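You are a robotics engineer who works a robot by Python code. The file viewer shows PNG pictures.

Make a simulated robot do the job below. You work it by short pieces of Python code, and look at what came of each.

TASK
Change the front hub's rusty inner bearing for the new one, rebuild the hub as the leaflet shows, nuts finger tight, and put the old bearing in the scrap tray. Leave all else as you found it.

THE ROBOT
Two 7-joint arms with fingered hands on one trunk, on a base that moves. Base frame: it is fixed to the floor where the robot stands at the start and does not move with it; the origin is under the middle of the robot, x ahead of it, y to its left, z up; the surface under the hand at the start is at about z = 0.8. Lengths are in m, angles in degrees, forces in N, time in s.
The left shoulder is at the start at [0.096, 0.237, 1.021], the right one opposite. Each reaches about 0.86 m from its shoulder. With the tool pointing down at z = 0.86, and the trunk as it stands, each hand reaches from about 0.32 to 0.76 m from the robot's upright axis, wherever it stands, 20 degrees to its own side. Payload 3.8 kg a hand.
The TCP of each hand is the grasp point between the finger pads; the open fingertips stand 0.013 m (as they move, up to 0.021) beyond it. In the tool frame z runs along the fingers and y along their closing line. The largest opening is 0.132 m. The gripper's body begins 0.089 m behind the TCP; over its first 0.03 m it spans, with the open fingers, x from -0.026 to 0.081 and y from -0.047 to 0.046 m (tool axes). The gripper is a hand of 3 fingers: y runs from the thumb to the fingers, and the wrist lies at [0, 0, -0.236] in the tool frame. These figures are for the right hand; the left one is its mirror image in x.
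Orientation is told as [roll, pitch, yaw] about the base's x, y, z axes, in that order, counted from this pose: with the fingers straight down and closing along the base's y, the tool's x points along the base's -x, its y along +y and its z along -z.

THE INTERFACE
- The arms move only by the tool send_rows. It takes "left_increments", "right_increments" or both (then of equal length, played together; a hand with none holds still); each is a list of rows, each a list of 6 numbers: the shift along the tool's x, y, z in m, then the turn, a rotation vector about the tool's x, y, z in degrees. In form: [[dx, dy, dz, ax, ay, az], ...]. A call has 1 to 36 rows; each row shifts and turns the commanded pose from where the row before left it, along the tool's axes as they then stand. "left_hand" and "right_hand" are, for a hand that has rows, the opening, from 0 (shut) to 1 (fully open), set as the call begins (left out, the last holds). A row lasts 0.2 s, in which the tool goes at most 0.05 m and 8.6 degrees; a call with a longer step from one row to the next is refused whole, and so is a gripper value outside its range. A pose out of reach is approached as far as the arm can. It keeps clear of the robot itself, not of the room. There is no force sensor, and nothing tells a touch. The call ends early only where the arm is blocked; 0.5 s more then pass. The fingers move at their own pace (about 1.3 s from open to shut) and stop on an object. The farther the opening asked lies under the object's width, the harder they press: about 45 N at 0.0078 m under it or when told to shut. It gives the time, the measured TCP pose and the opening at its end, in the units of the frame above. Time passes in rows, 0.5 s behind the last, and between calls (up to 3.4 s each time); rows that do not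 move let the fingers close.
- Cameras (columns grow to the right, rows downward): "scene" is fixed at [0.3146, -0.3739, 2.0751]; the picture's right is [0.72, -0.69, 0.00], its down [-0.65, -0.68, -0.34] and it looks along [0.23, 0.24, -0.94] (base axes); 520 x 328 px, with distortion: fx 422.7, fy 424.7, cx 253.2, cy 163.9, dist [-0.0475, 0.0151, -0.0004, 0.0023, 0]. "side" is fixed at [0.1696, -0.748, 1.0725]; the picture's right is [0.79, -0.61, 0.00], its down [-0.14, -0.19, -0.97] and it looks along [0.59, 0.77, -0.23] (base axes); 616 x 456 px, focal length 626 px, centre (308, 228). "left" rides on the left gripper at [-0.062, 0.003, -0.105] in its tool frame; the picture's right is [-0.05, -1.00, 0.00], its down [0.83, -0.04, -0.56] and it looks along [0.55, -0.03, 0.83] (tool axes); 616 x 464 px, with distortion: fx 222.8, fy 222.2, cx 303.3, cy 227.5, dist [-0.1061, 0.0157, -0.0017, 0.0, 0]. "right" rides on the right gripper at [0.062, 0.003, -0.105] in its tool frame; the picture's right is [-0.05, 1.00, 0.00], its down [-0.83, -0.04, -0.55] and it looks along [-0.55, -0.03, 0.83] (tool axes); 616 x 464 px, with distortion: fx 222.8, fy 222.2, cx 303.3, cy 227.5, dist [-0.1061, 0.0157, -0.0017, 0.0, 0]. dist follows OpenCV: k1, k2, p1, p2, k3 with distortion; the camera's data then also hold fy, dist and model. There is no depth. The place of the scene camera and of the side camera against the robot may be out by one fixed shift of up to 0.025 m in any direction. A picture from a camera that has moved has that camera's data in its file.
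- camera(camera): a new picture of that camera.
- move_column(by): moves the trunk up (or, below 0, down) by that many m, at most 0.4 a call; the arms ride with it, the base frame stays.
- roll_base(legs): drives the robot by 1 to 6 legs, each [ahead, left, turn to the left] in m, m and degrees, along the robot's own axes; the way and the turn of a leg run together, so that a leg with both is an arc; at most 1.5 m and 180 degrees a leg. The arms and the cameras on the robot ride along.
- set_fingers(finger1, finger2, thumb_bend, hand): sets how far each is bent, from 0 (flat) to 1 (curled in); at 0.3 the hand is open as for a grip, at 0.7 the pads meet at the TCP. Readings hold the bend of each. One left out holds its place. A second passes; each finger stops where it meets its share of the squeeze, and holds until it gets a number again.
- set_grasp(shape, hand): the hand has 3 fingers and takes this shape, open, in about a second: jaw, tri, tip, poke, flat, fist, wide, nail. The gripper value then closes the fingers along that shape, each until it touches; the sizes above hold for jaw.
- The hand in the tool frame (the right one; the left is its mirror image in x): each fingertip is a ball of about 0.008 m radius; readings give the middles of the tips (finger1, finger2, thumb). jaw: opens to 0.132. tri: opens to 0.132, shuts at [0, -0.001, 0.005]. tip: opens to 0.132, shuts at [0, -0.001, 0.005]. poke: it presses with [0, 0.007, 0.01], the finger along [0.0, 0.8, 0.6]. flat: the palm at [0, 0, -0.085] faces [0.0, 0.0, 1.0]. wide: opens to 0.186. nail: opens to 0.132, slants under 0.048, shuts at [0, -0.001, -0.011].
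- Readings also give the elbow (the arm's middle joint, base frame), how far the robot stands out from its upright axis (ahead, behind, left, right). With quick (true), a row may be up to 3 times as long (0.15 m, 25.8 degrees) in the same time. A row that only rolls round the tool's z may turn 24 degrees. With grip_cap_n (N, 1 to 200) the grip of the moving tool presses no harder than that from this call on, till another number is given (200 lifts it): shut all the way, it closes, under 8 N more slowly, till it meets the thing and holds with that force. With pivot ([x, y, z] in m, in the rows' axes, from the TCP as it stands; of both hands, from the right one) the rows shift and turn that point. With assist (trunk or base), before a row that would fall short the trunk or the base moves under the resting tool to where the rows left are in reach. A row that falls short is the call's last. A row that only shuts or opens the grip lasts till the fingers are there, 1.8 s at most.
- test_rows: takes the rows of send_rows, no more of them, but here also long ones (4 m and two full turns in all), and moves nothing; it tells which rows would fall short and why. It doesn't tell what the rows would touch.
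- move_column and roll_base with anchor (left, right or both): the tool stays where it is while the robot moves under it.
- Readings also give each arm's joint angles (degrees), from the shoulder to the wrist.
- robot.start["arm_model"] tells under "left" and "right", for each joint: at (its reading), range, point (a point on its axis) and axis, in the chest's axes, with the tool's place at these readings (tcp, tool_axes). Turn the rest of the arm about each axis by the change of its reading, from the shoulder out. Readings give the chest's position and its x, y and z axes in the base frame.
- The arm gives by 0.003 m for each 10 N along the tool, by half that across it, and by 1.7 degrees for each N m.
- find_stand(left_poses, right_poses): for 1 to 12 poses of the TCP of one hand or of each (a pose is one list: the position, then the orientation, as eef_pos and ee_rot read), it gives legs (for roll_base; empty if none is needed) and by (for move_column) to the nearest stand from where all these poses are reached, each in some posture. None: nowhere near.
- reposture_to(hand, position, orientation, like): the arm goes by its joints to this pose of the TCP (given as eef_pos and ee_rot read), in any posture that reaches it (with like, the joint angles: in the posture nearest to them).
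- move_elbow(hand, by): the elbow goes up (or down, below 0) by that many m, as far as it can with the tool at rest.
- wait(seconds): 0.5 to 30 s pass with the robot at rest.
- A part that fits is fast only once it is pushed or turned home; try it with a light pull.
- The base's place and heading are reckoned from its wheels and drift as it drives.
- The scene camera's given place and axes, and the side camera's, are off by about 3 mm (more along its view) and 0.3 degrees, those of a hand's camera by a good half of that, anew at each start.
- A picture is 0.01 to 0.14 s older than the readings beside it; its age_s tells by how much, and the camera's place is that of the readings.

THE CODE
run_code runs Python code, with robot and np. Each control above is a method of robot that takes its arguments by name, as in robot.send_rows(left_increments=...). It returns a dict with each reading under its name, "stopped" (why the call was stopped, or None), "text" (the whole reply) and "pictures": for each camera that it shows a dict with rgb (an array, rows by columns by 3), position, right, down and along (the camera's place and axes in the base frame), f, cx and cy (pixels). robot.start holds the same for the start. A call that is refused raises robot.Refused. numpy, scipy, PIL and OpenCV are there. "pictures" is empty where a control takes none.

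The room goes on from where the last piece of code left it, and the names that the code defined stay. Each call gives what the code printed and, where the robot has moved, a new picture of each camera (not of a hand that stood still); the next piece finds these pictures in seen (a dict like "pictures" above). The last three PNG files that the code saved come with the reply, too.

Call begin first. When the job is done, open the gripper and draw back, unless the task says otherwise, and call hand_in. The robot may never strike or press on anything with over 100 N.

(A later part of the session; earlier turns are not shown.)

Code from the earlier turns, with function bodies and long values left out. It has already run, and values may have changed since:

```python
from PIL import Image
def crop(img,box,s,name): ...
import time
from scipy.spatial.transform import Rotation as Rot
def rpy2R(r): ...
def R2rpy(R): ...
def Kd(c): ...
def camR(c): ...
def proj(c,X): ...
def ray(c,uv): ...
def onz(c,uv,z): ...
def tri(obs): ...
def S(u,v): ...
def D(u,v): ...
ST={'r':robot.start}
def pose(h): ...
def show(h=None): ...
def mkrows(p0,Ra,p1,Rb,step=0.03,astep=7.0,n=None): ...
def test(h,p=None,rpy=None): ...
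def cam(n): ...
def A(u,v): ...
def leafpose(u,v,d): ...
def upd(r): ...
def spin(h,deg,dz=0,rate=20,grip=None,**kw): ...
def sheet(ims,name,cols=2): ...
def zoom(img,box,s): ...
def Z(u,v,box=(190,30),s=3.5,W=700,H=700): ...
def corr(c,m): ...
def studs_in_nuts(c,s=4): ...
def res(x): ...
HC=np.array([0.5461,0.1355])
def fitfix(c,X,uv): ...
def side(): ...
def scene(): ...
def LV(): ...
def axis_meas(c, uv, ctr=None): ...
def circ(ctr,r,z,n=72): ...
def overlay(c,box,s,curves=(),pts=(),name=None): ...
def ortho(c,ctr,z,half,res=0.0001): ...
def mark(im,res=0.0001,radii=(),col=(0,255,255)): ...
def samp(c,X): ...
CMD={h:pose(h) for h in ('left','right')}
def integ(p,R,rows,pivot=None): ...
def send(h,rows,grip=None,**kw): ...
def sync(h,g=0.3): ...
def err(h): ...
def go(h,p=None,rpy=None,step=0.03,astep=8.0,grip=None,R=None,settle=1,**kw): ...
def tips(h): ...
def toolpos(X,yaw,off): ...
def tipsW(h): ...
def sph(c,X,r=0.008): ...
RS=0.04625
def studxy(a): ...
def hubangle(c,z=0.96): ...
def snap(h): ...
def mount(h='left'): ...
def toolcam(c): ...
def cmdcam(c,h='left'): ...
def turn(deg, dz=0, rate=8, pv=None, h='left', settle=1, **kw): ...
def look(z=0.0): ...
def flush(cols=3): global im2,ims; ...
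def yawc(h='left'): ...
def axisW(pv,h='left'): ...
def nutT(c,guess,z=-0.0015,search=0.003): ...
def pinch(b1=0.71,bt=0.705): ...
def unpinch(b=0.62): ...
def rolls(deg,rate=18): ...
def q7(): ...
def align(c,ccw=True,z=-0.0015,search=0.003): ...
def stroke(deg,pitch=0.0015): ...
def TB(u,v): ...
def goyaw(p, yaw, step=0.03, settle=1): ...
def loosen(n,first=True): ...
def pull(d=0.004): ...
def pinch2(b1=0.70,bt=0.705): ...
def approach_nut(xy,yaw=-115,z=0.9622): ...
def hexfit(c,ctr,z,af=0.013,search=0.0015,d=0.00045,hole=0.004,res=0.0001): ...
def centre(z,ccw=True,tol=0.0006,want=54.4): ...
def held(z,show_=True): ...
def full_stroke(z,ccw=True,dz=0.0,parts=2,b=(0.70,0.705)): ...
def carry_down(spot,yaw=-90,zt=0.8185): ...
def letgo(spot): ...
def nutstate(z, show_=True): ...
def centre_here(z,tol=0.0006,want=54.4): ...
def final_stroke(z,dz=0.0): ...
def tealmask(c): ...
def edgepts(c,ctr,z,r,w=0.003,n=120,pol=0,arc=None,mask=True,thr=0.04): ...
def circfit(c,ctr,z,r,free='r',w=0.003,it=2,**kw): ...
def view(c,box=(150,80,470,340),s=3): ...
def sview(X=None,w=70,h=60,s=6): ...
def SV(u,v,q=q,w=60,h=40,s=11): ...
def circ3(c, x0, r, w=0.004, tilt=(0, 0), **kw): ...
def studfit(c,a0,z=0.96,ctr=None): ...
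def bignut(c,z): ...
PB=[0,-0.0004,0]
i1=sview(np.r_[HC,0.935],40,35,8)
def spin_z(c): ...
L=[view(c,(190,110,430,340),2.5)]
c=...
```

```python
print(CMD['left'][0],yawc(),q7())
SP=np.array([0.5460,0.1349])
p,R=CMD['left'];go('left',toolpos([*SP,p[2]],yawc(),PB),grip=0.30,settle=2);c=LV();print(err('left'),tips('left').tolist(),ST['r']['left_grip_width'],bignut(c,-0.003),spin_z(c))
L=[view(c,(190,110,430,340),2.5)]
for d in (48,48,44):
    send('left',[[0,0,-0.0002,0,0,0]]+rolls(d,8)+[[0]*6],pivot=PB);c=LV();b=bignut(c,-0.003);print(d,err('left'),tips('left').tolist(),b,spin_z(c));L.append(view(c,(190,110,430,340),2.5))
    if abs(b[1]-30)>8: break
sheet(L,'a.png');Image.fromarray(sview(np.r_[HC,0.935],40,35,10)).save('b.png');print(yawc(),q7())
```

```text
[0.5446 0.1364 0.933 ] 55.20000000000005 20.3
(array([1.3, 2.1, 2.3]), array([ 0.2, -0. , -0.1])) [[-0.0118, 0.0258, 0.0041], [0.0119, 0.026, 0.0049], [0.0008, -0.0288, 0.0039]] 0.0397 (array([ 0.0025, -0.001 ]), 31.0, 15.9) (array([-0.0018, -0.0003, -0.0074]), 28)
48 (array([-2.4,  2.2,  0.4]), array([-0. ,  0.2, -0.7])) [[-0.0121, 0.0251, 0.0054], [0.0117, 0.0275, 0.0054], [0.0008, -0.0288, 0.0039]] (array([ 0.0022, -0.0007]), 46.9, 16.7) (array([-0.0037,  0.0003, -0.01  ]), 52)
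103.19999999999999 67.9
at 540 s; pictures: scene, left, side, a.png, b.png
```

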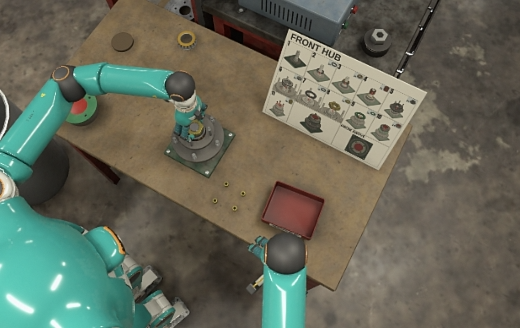

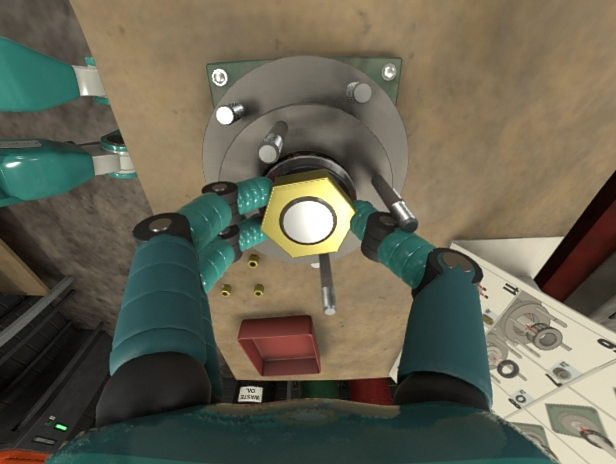

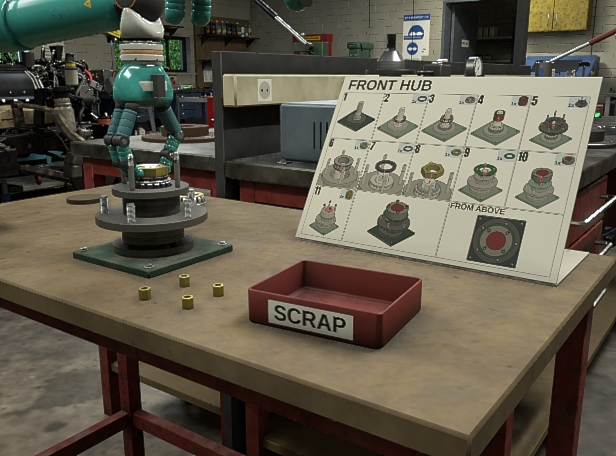

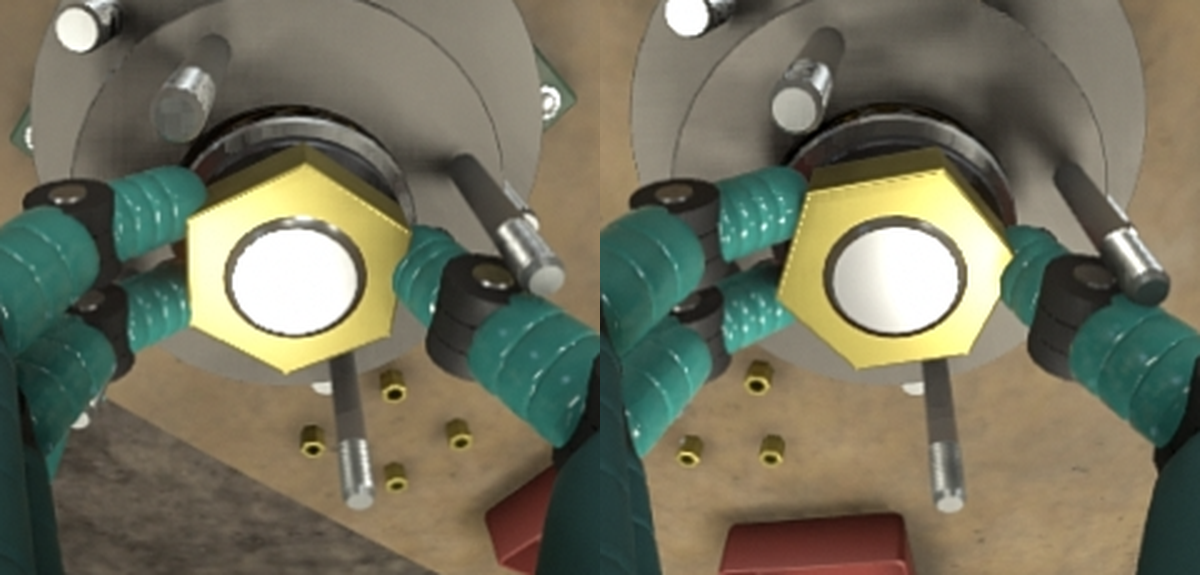

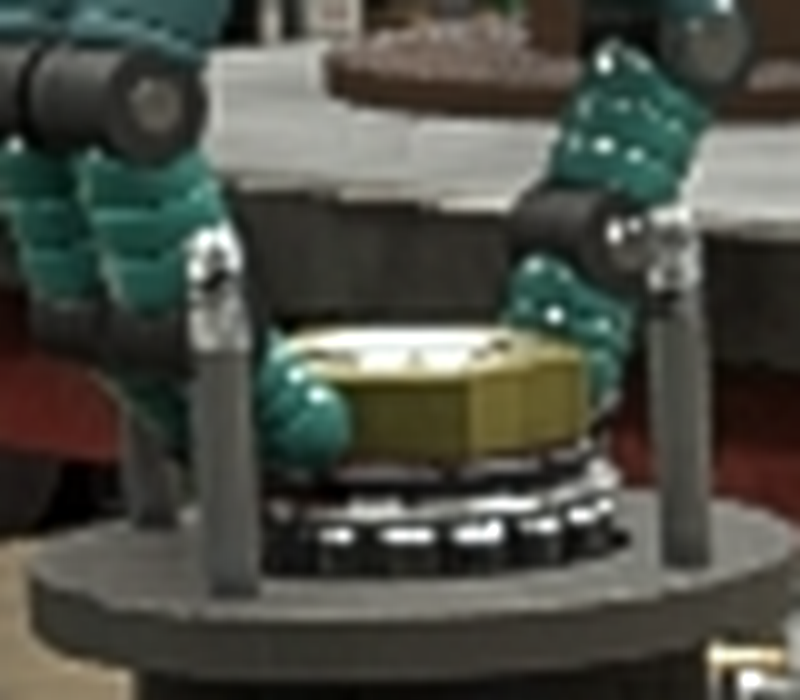

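```python
def bigcentre(z,want=30):
    c=LV();q,a,s_=bignut(c,z);d=(want-a+30)%60-30
    print('  bigcentre',q.round(4),a,s_,round(d),err('left'))
    if s_<9: return False
    if abs(d)>2: send('left',rolls(d,8)+[[0]*6],pivot=PB)
    return True
def bigturn(total,z,dz=0.0,seg=60,L=None):
    n=int(np.ceil(abs(total)/seg));done=0
    for k in range(n):
        send('left',[[0,0,-dz/n,0,0,0]]+rolls(total/n,8)+[[0]*6],pivot=PB);done+=total/n
        c=LV();b=bignut(c,z);print('  ',round(done),err('left'),round(tips('left')[:2,1].mean()-tips('left')[2,1],4),b[0].round(4),b[1:])
        if abs(b[1]-30)>9 or b[2]<9: break
    if L is not None: L.append(view(c,(190,110,430,340),2.5))
    return done
send('left',[[0]*6]*3,grip=0.48);L=[]
if bigcentre(-0.003):
    send('left',[[0]*6]*5,grip=0.24,grip_cap_n=28);bigturn(163-q7(),-0.003,dz=0.0005,L=L)
sheet(L,'a.png',1);Image.fromarray(sview(np.r_[HC,0.935],40,35,10)).save('b.png');print(yawc(),q7())
```

```text
bigcentre [0.005 0.   ] 44.7 14.2 -15 (array([-1.3,  3.3, -1.1]), array([ 0.3,  0.2, -0.5]))
   54 (array([-1.9,  2.2,  1.6]), array([-0.3, -0. , -0.6])) 0.0484 [ 0.0026 -0.0001] (31.4, 16.0)
STOPPED: stopped in row 5 (left hand): the arm was blocked; the commanded pose is now the measured one
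TXT: ['stopped in row 5 (left hand): the arm was blocked; the commanded pose is now the measured one']
   109 (array([0., 0., 0.]), array([0., 0., 0.])) 0.0499 [ 0.0022 -0.    ] (31.7, 16.6)
161.0 126.5
at 548 s; pictures: scene, left, side, a.png, b.png
```

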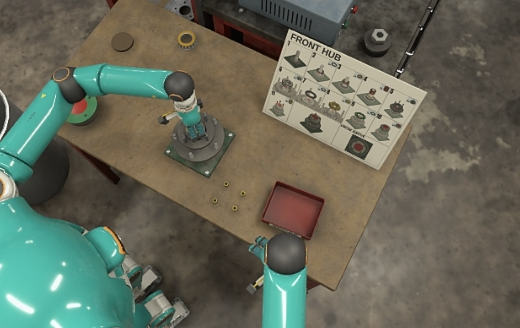

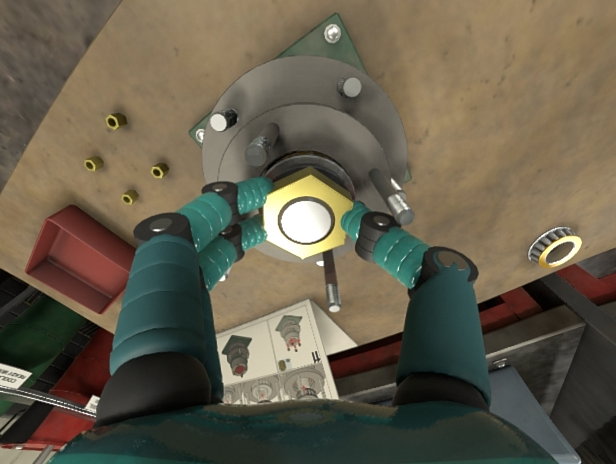

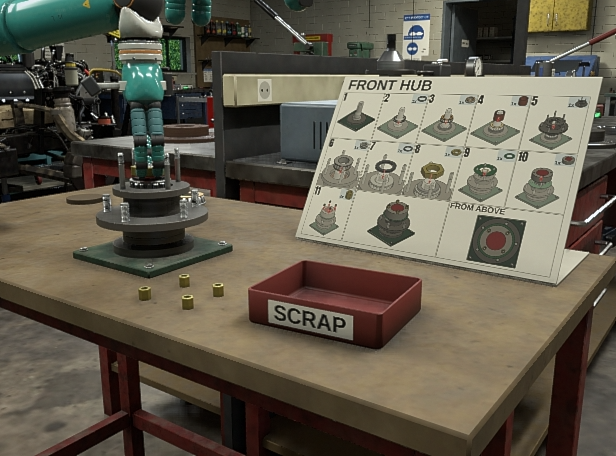

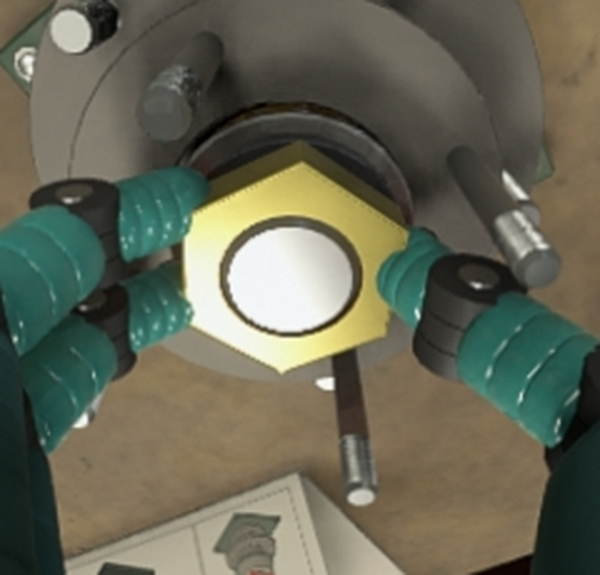

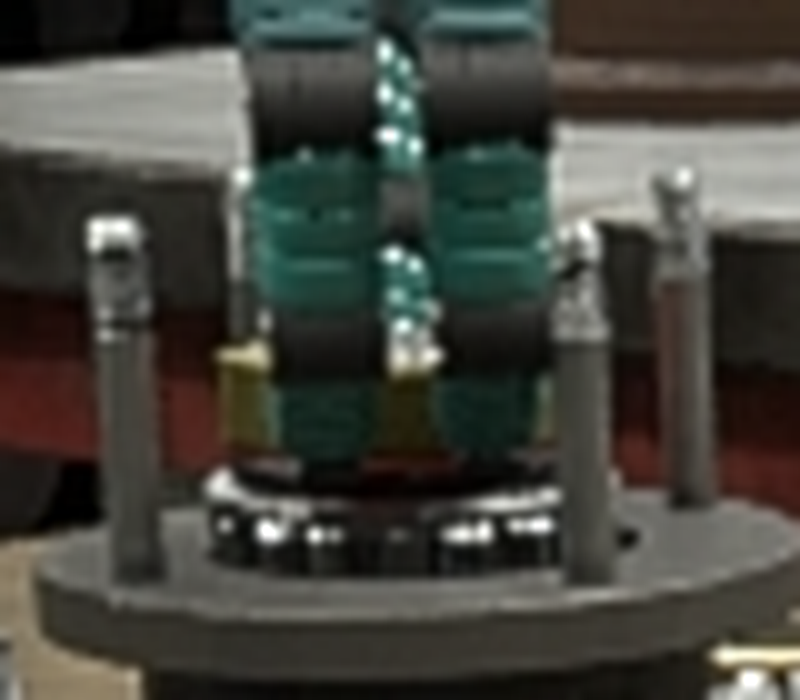

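```python
send('left',rolls(-8,8)+[[0]*6]*3,grip=0.48,pivot=PB);print(err('left'))
p,R=CMD['left'];go('left',[p[0],p[1],0.995],step=0.008,settle=2);print(err('left'))
def resync(h='left',n=4):
    # average several readings at slightly different places to pin the commanded pose
    E=[];A=[]
    for k in range(n):
        send(h,[[0,0,-0.002*(-1)**k,0,0,0],[0]*6]);p,R=CMD[h];pm,Rm=pose(h);E.append(pm-p);A.append(Rot.from_matrix(Rm@R.T).as_rotvec())
    p,R=CMD[h];CMD[h]=(p+np.mean(E,0),Rot.from_rotvec(np.mean(A,0)).as_matrix()@R);print('resync',(np.mean(E,0)*1000).round(1),np.degrees(np.mean(A,0)).round(2),(np.std(E,0)*1000).round(1))
resync(n=6)
go('left',[*SP,0.995],[0,0,yawc()],grip=1.0,settle=3)
c=LV();cc=cmdcam(c);print(yawc(),hexfit(cc,SP,0.9365,af=0.046,search=0.003,hole=0.0152,res=0.0002,d=0.0007))
Image.fromarray(mark(ortho(cc,SP,0.96,0.07,0.00014),0.00014,(RS,))).save('a.png');Image.fromarray(sview(np.r_[HC,0.935],40,35,10)).save('b.png')
```

```text
(array([ 0.1, -0.1,  0.4]), array([-0.2,  0.1, -0.2]))
(array([ 1.6, -0.5, -1.2]), array([-0.2,  0.1, -0.2]))
resync [ 0.8 -0.8 -1.2] [-0.12  0.01 -0.22] [0.8 0.6 0.7]
152.78332367615445 (array([0.5459, 0.1351]), 3.1, 15.8)
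at 556 s; pictures: scene, left, side, a.png, b.png
```

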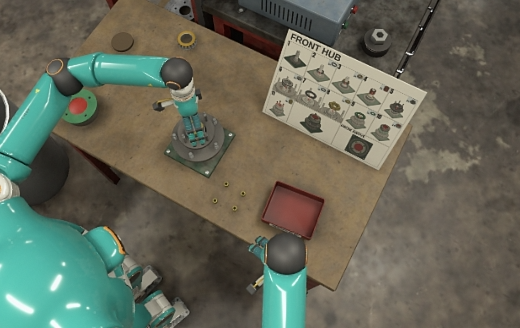

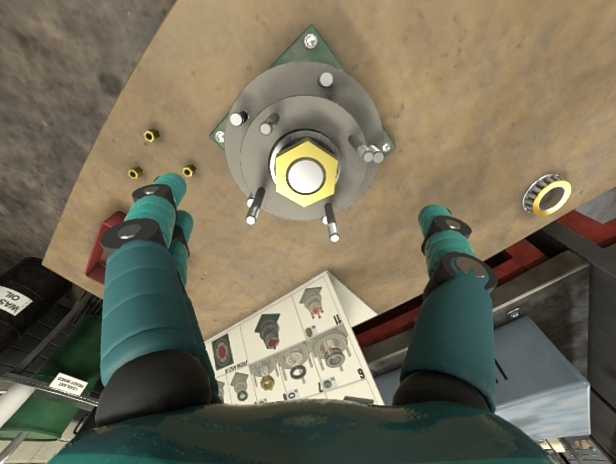

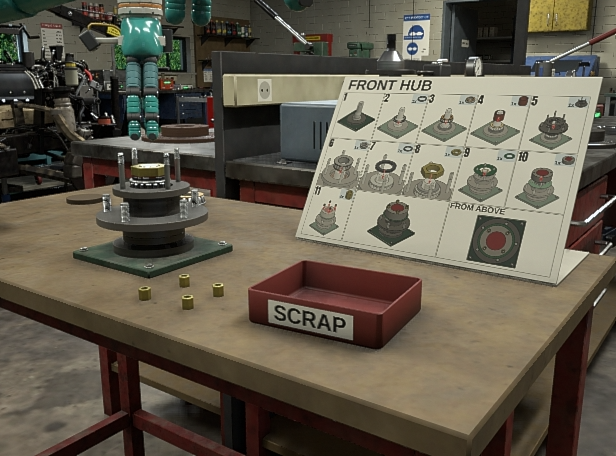

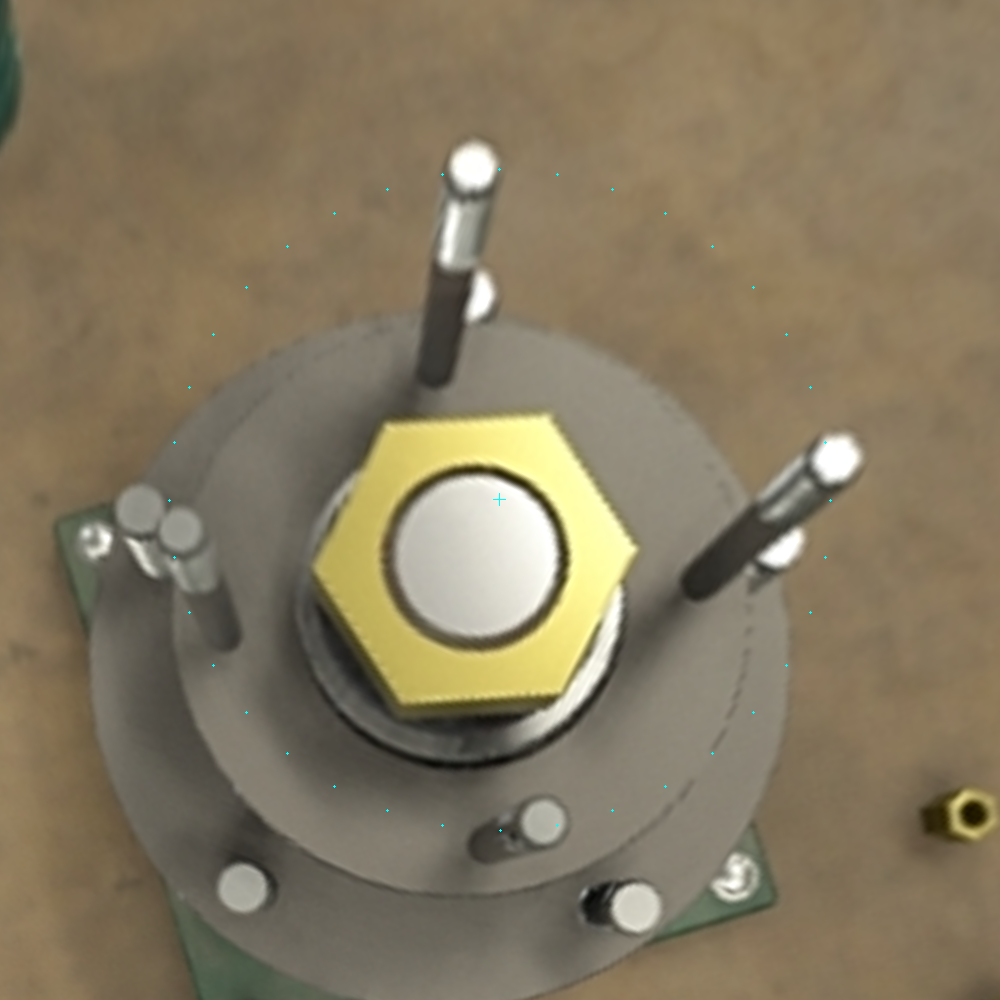

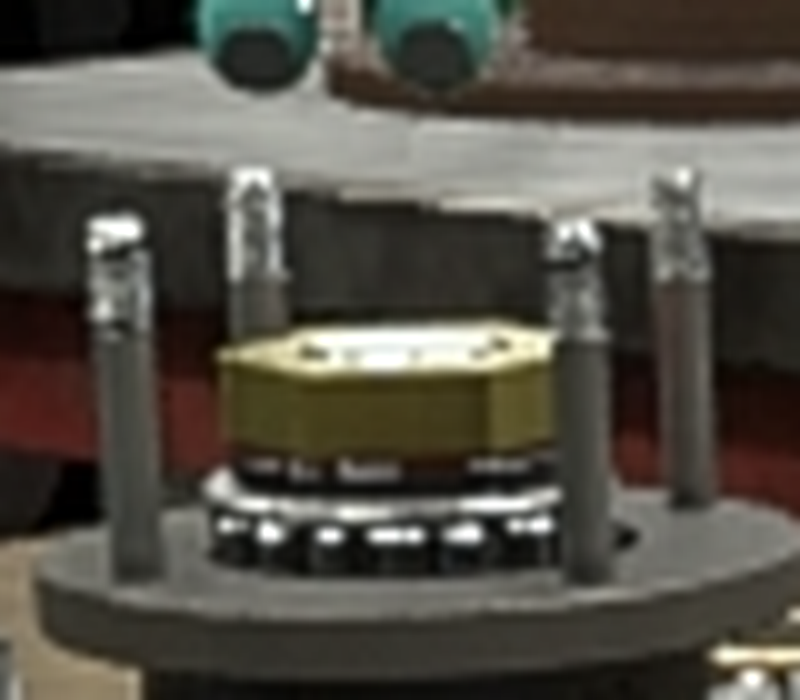

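```python
st=studfit(cc,6);print(st);GAP=st[1].mean()+45
PB2=np.array([-0.006,-0.0005,0])
def bopen(b=0.50): return upd(robot.set_fingers(finger1=b,finger2=0.25,thumb_bend=b,hand='left'))
def bclose(b=0.59): return upd(robot.set_fingers(finger1=b,finger2=0.25,thumb_bend=b,hand='left'))
def bignut2(c,z):
    q,a,s_=hexfit(toolcam(c),PB2[:2],z,af=0.046,search=0.003,hole=0.0152,res=0.0002,d=0.0007);return ((q-PB2[:2])*1000).round(1),round((180+yawc()-a)%60,1),s_
Y0=GAP+90-82
bopen();goyaw(toolpos([*SP,0.985],Y0,PB2),Y0,settle=0)
go('left',toolpos([*SP,0.934],Y0,PB2),step=0.008,settle=1)
send('left',rolls(-22,11)+[[0]*6],pivot=list(PB2),grip_cap_n=25);c=LV();print(err('left'),bignut2(c,-0.003));L=[view(c,(190,110,430,340),2.5)]
bclose();c=LV();print(err('left'),tips('left').tolist(),bignut2(c,-0.003));L.append(view(c,(190,110,430,340),2.5))
send('left',rolls(44,11)+[[0]*6],pivot=list(PB2));c=LV();print(err('left'),tips('left').tolist(),bignut2(c,-0.003));L.append(view(c,(190,110,430,340),2.5))
i1=sview(np.r_[HC,0.935],50,40,7)
bopen();c=LV();print(err('left'),bignut2(c,-0.003));L.append(view(c,(190,110,430,340),2.5))
sheet(L,'a.png');Image.fromarray(i1).save('b.png')
```

```text
(array([0.5469, 0.1336]), array([6. , 6.4, 5.8, 6.4]), array([0.0463, 0.0462, 0.0463, 0.0464]))
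(array([ 0.8, -0.3,  2.2]), array([-0. , -0.1, -0.1])) (array([0.7, 0.5]), np.float64(4.2), 16.1)
(array([ 2.2, -1.4,  1.2]), array([ 0.1, -0.1, -0. ])) [[-0.0118, 0.0291, 0.006], [0.0116, 0.0804, 0.0025], [0.0006, -0.0267, 0.003]] (array([0.4, 1.9]), np.float64(3.1), 16.3)
(array([ 2.3, -0.1,  0.6]), array([ 0.2,  0.2, -0.1])) [[-0.0118, 0.0291, 0.006], [0.0116, 0.0804, 0.0025], [0.0006, -0.0267, 0.003]] (array([0.6, 1.8]), np.float64(45.4), 14.9)
(array([ 0.2, -0.3,  0.2]), array([0.3, 0.2, 0.2])) (array([0.4, 0.6]), np.float64(47.1), 14.8)
at 566 s; pictures: scene, left, side, a.png, b.png
```

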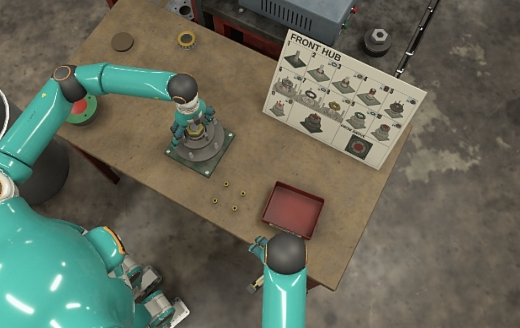

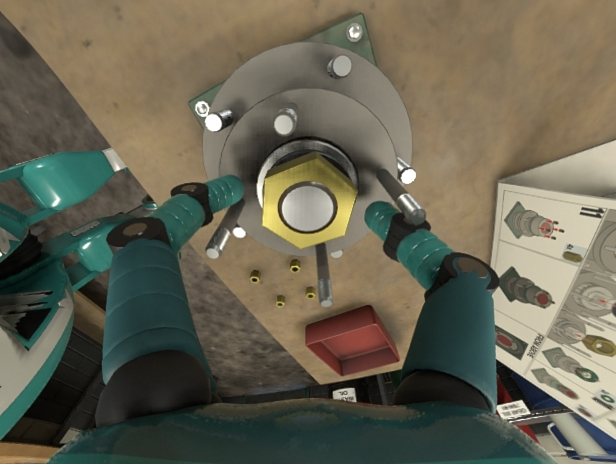

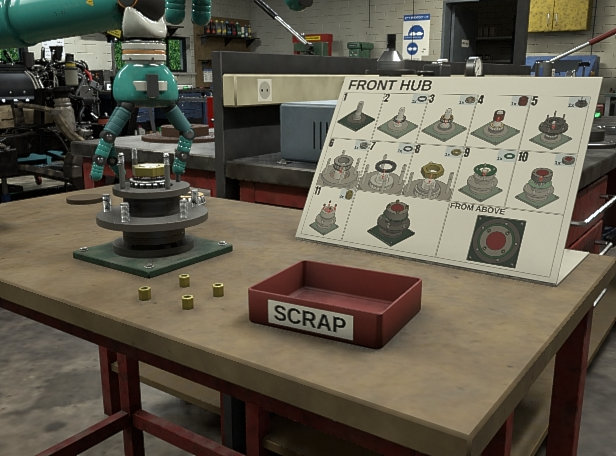

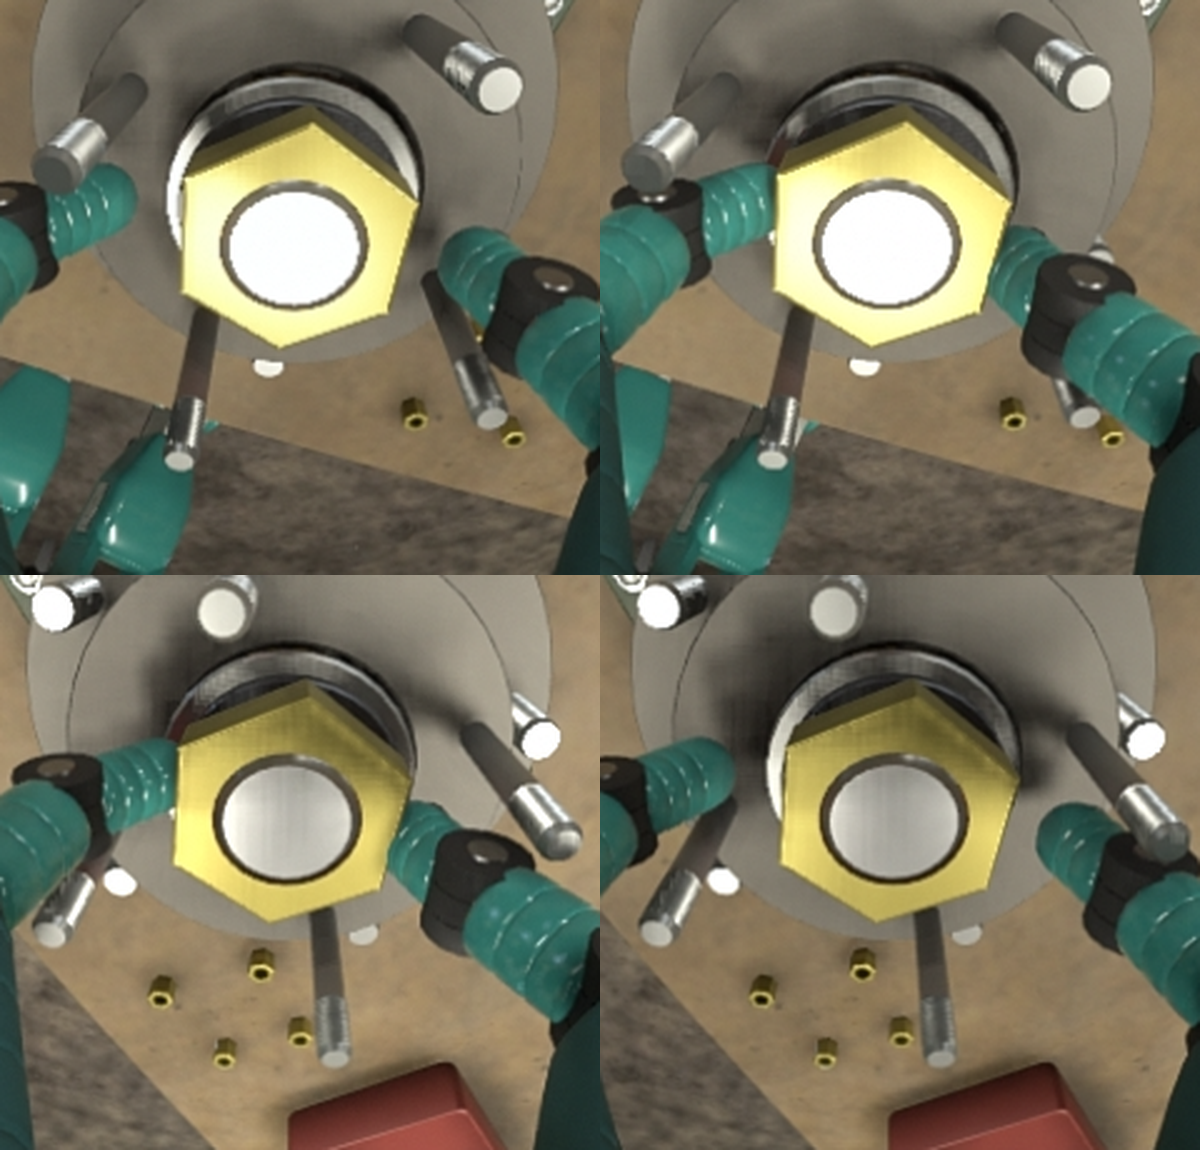

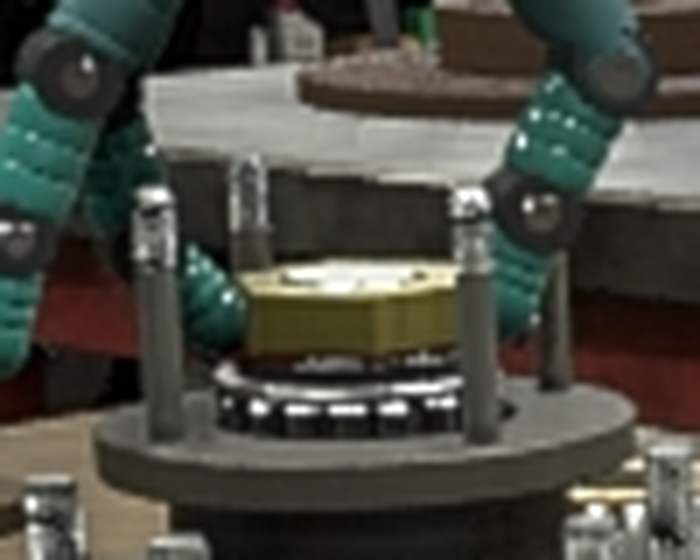

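```python
BT={'tot':240,'a':47.1}
def bstroke(sgn,z,dz=0.0,amp=44,b=0.59):
    send('left',rolls(-sgn*amp,15)+[[0,0,-dz,0,0,0]],pivot=list(PB2))
    bclose(b);t=tips('left')
    send('left',rolls(sgn*amp,11),pivot=list(PB2));e=err('left')
    bopen();c=LV();q,a,s_=bignut2(c,z)
    d=(sgn*(a-BT['a'])+8)%60-8;BT['tot']+=sgn*d;BT['a']=a
    print('step',round(d,1),'total',round(BT['tot']),q,s_,'sp',round(t[0,1]-t[2,1],4),e);return c,d
t0=time.time();ST['fail']=False
for k in range(8):
    c,d=bstroke(1,-0.003,dz=0.0002)
    if d<20 or ST['fail']: break
print(time.time()-t0)
Image.fromarray(view(c,(190,110,430,340),3)).save('a.png');Image.fromarray(sview(np.r_[HC,0.935],40,35,10)).save('b.png')
```

```text
step 42.6 total 283 [1.2 0.1] 14.7 sp 0.0568 (array([ 2.3, -0.2,  1.1]), array([ 0.1, -0.3, -0.4]))
step 47.7 total 330 [0.2 0.5] 15.3 sp 0.0617 (array([ 3.2, -2.4,  1.8]), array([-0.2, -0.1, -0.2]))
step 34.8 total 365 [0.8 0.3] 14.4 sp 0.0591 (array([ 4.1, -2. ,  1.1]), array([-0.2, -0.3, -0.1]))
step 42.9 total 408 [0.3 0.3] 14.9 sp 0.056 (array([ 1.5, -0. ,  0.1]), array([ 0.1,  0.2, -0.1]))
step 46.3 total 454 [1.1 0.5] 15.4 sp 0.0595 (array([2.3, 0.3, 0.9]), array([ 0.1, -0.3, -0.2]))
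step 30.9 total 485 [0.8 0.5] 14.8 sp 0.0583 (array([ 3.1, -1.8,  1.5]), array([ 0.1, -0. , -0.3]))
step 42.5 total 528 [0.6 0.7] 15.0 sp 0.0567 (array([ 1.1,  0.7, -1.1]), array([-0. , -0.1, -0.1]))
step 46.7 total 574 [-0.   0.7] 15.6 sp 0.0598 (array([ 3.8, -0.1, -0.7]), array([-0. , -0. ,  0.1]))
81.00037240982056
at 604 s; pictures: scene, side, a.png, b.png
```

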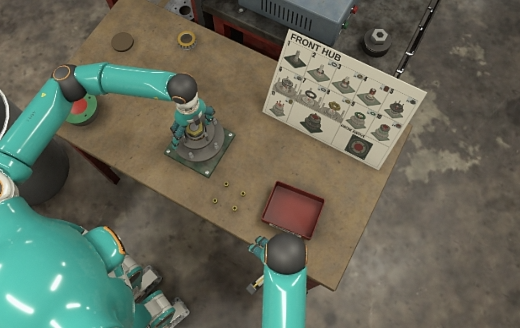

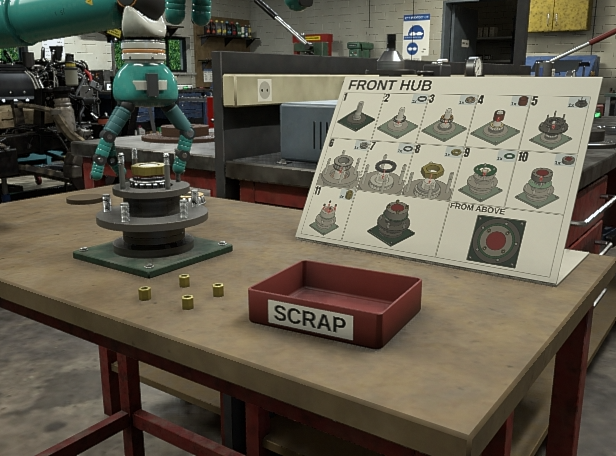

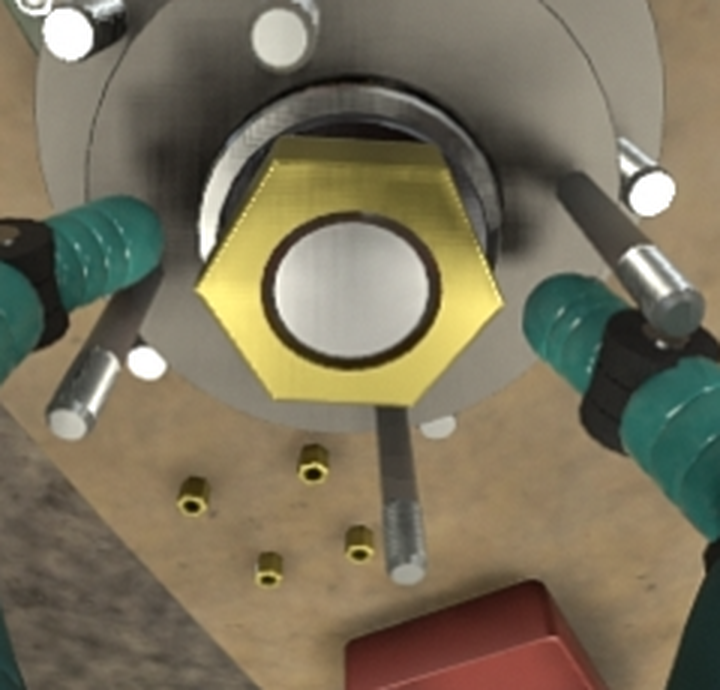

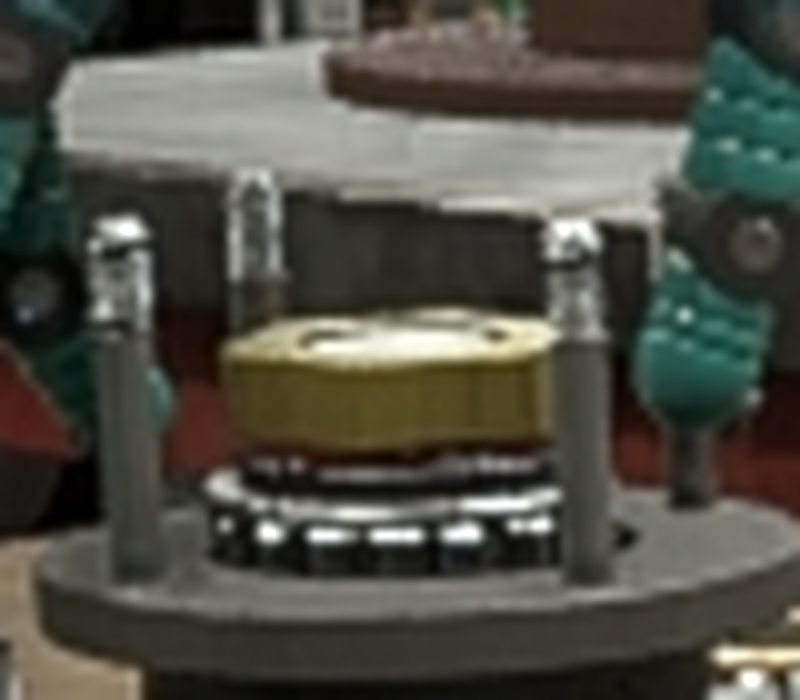

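```python
def nut_row():
    s=side();q=proj(s,np.r_[HC,0.93])[0].astype(int);im=s['rgb'][q[1]-30:q[1]+12,q[0]-8:q[0]+9].astype(float)
    y=np.clip((im[...,1]-im[...,2])/(im[...,1]+15)-0.15,0,0.25)*(im[...,1]>0.75*im[...,0])
    w=y.sum(1);return round(-float((w*np.arange(len(w))).sum()/w.sum())/0.655,1)
h0=nut_row();print(h0)
for k in range(6):
    send('left',rolls(-44,15)+[[0,0,-0.0002,0,0,0]],pivot=list(PB2));bclose()
    send('left',rolls(44,11),pivot=list(PB2));h1=nut_row()
    send('left',[[0,0,-0.0015,0,0,0]]*2,pivot=list(PB2));h2=nut_row();e=err('left')
    send('left',[[0,0,0.0015,0,0,0]]*2,pivot=list(PB2))
    bopen();c=LV();q,a,s_=bignut2(c,-0.003);d=(a-BT['a']+8)%60-8;BT['tot']+=d;BT['a']=a
    print(round(d),round(BT['tot']),q,'h',h1,h2,nut_row(),e)
    if h2-h1>1.5 or ST['fail']: break
Image.fromarray(view(c,(190,110,430,340),3)).save('a.png');Image.fromarray(sview(np.r_[HC,0.935],40,35,10)).save('b.png')
```

```text
-47.2
30 604 [0.6 0.5] h -47.9 -47.4 -47.2 (array([ 3.7, -2.3, -2.9]), array([ 0.1, -0. , -0.4]))
42 646 [0.4 0.9] h -46.8 -47.2 -47.1 (array([ 1.7, -0.7, -1.8]), array([ 0.2,  0.1, -0.2]))
48 694 [0.4 0.7] h -46.8 -46.5 -46.7 (array([ 1.6, -1.1, -2.8]), array([ 0.1,  0.2, -0. ]))
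32 726 [-0.3  0.2] h -46.9 -46.9 -46.8 (array([ 3.7, -1.9, -3.4]), array([-0.2, -0.3, -0.1]))
42 768 [0.8 0.7] h -45.9 -45.6 -46.3 (array([ 1.9,  0.3, -2.3]), array([-0. , -0.1, -0.3]))
47 815 [0.1 0.3] h -46.2 -45.9 -45.9 (array([ 3.1, -0.3, -2.6]), array([ 0.2, -0.3, -0.3]))
at 640 s; pictures: scene, side, a.png, b.png
```

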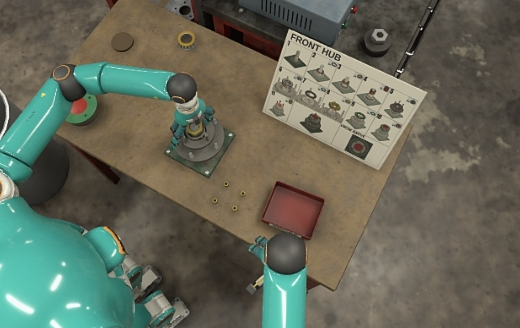

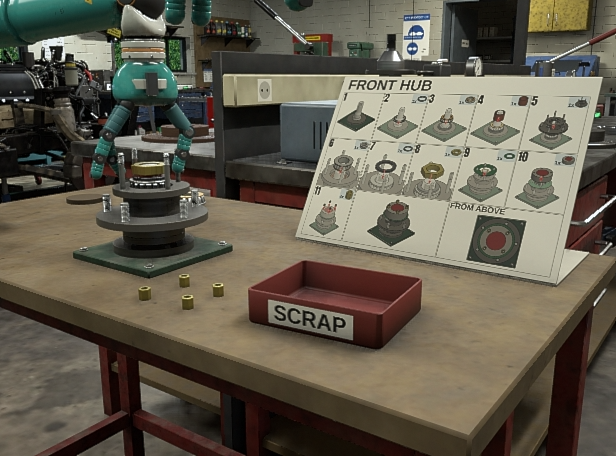

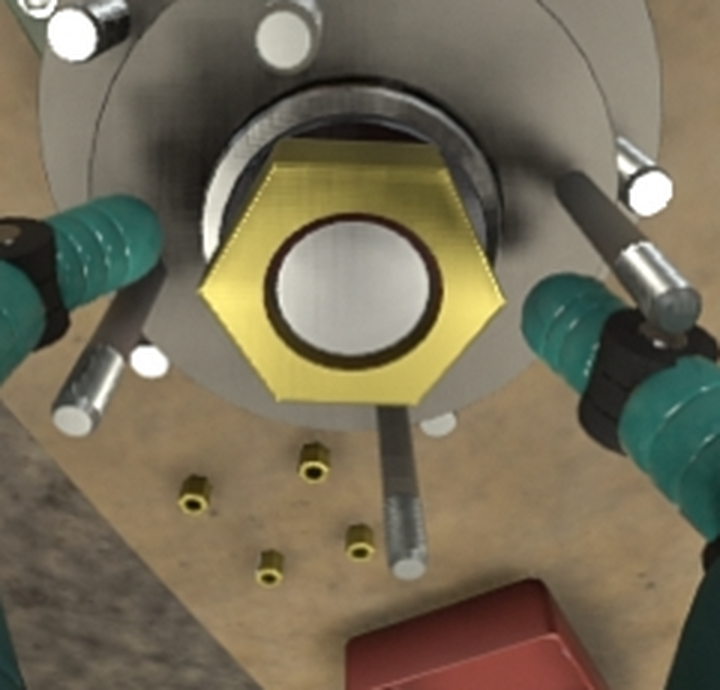

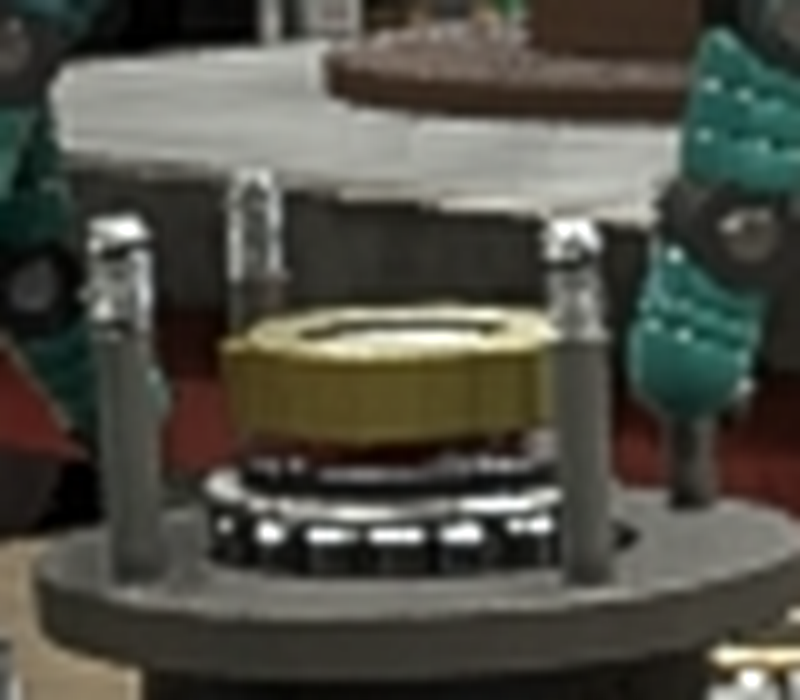

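```python
def bloop(n):
    for k in range(n):
        send('left',rolls(-44,15)+[[0,0,-0.00017,0,0,0]],pivot=list(PB2));bclose()
        send('left',rolls(44,11),pivot=list(PB2));h1=nut_row()
        send('left',[[0,0,-0.0015,0,0,0]]*2,pivot=list(PB2));h2=nut_row();e=err('left')
        send('left',[[0,0,0.0015,0,0,0]]*2,pivot=list(PB2))
        bopen();c=LV();q,a,s_=bignut2(c,-0.003);d=(a-BT['a']+8)%60-8;BT['tot']+=d;BT['a']=a
        print(round(d),round(BT['tot']),q,'h',h1,h2,nut_row(),e)
        if h2-h1>1.3 or ST['fail']: break
    Image.fromarray(view(c,(190,110,430,340),3)).save('a.png');Image.fromarray(sview(np.r_[HC,0.935],40,35,10)).save('b.png')
bloop(9)
```

```text
31 846 [-0.2 -0.2] h -45.8 -46.3 -46.0 (array([ 3.4, -2.4, -2.8]), array([-0.1,  0.2, -0.5]))
42 888 [0.4 0.2] h -45.7 -45.9 -45.3 (array([ 1.4, -0.7, -3.7]), array([ 0.2,  0.1, -0.1]))
46 934 [ 0.5 -0.1] h -45.5 -45.8 -46.1 (array([ 2.1, -0.3, -2.5]), array([ 0.2,  0.1, -0.1]))
33 967 [0.  0.3] h -45.6 -45.6 -45.5 (array([ 4.1, -1.3, -1.4]), array([-0.1, -0.1, -0.3]))
42 1009 [-0.2  0.1] h -45.1 -44.9 -45.3 (array([ 2.4,  0.5, -1.7]), array([ 0.2, -0. , -0.3]))
46 1055 [-0.4  0.9] h -44.8 -44.7 -44.9 (array([ 3.6, -1.7, -1.7]), array([ 0.1, -0.2, -0.6]))
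31 1086 [0.2 0.4] h -44.5 -44.4 -44.5 (array([ 3.2, -1.9, -2.2]), array([-0.1,  0. , -0.4]))
42 1128 [0.4 0.6] h -44.0 -43.8 -44.2 (array([ 0.7,  1. , -1.6]), array([ 0.2, -0.3, -0.3]))
46 1175 [1.  0.3] h -44.1 -44.0 -44.1 (array([ 3.2, -0.2, -0.8]), array([ 0.2, -0. , -0.3]))
at 693 s; pictures: scene, side, a.png, b.png
```

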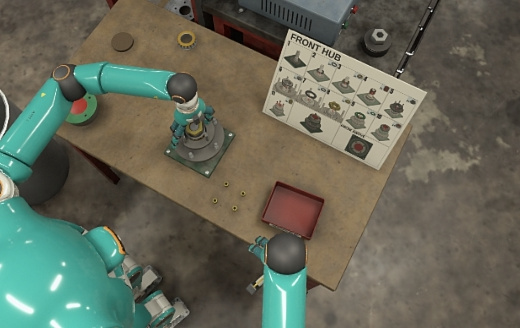

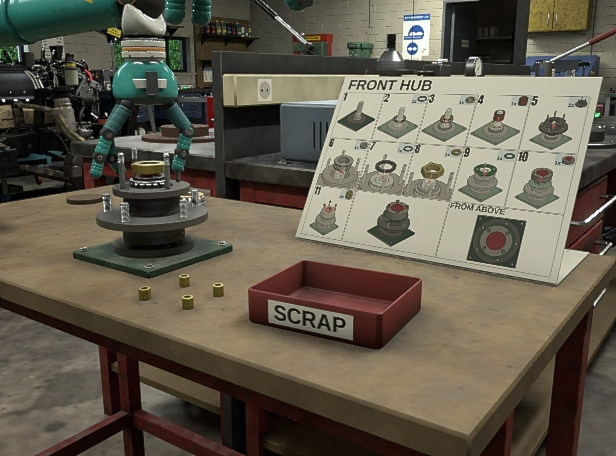

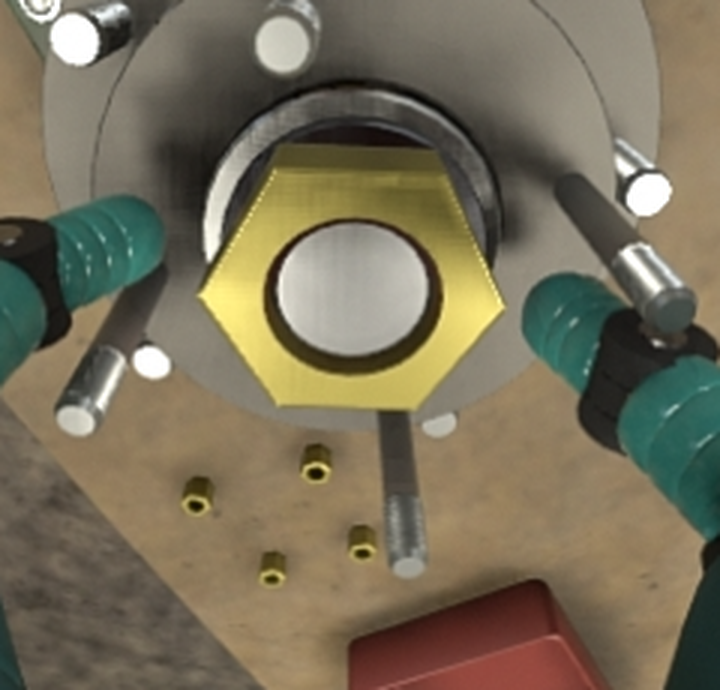

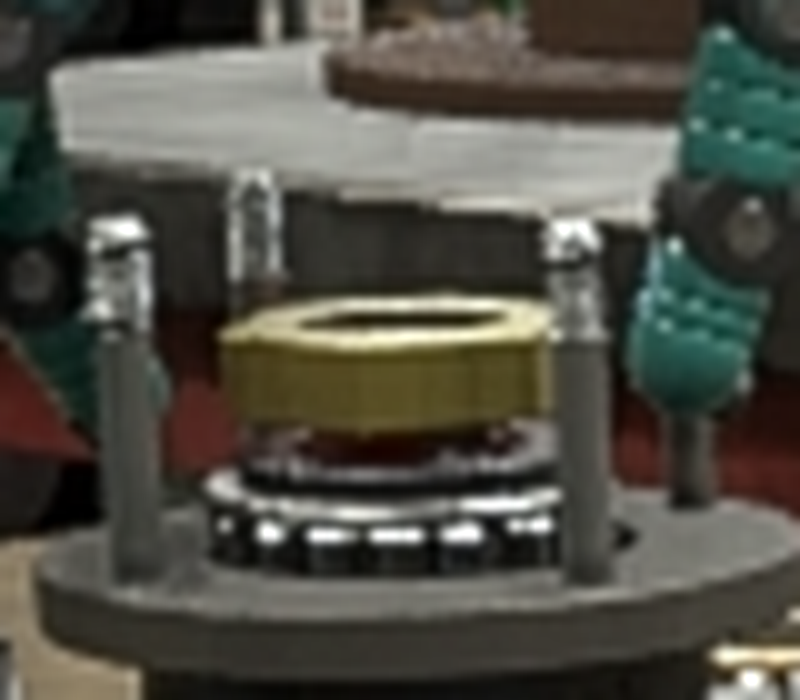

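```python
def bclose(b=0.59): return upd(robot.set_fingers(finger1=b,finger2=0.25,thumb_bend=b-0.012,hand='left'))
bloop(9)
```

```text
31 1206 [0.1 0.8] h -43.6 -44.2 -43.8 (array([ 1.7, -0.1, -2.1]), array([ 0. ,  0.2, -0.3]))
43 1249 [-0.2  0.5] h -43.6 -43.4 -43.4 (array([-1.6,  1.1, -1.7]), array([-0.2,  0. , -0.3]))
47 1296 [-0.6  0. ] h -43.1 -43.6 -43.1 (array([ 2.9, -0.8, -1.2]), array([ 0. ,  0.2, -0. ]))
30 1326 [-0.2  0.6] h -43.8 -44.1 -44.1 (array([ 1.1, -0.2, -2. ]), array([-0.1,  0. , -0.1]))
44 1370 [-0.6  0.1] h -43.4 -42.9 -43.2 (array([-1.1,  0.4, -0.8]), array([-0.1,  0. , -0. ]))
46 1415 [-0.6 -0.2] h -42.7 -42.8 -42.6 (array([1. , 0.3, 0. ]), array([ 0.1, -0.1, -0.5]))
31 1447 [-0.4  0.3] h -42.6 -41.9 -42.5 (array([ 0.4,  0.5, -0.2]), array([ 0.1, -0. ,  0.2]))
39 1486 [-0.7  0.3] h -42.8 -38.9 -42.5 (array([ 0. , -0.5,  0.6]), array([ 0.2,  0.1, -0.3]))
at 741 s; pictures: scene, left, side, a.png, b.png
```

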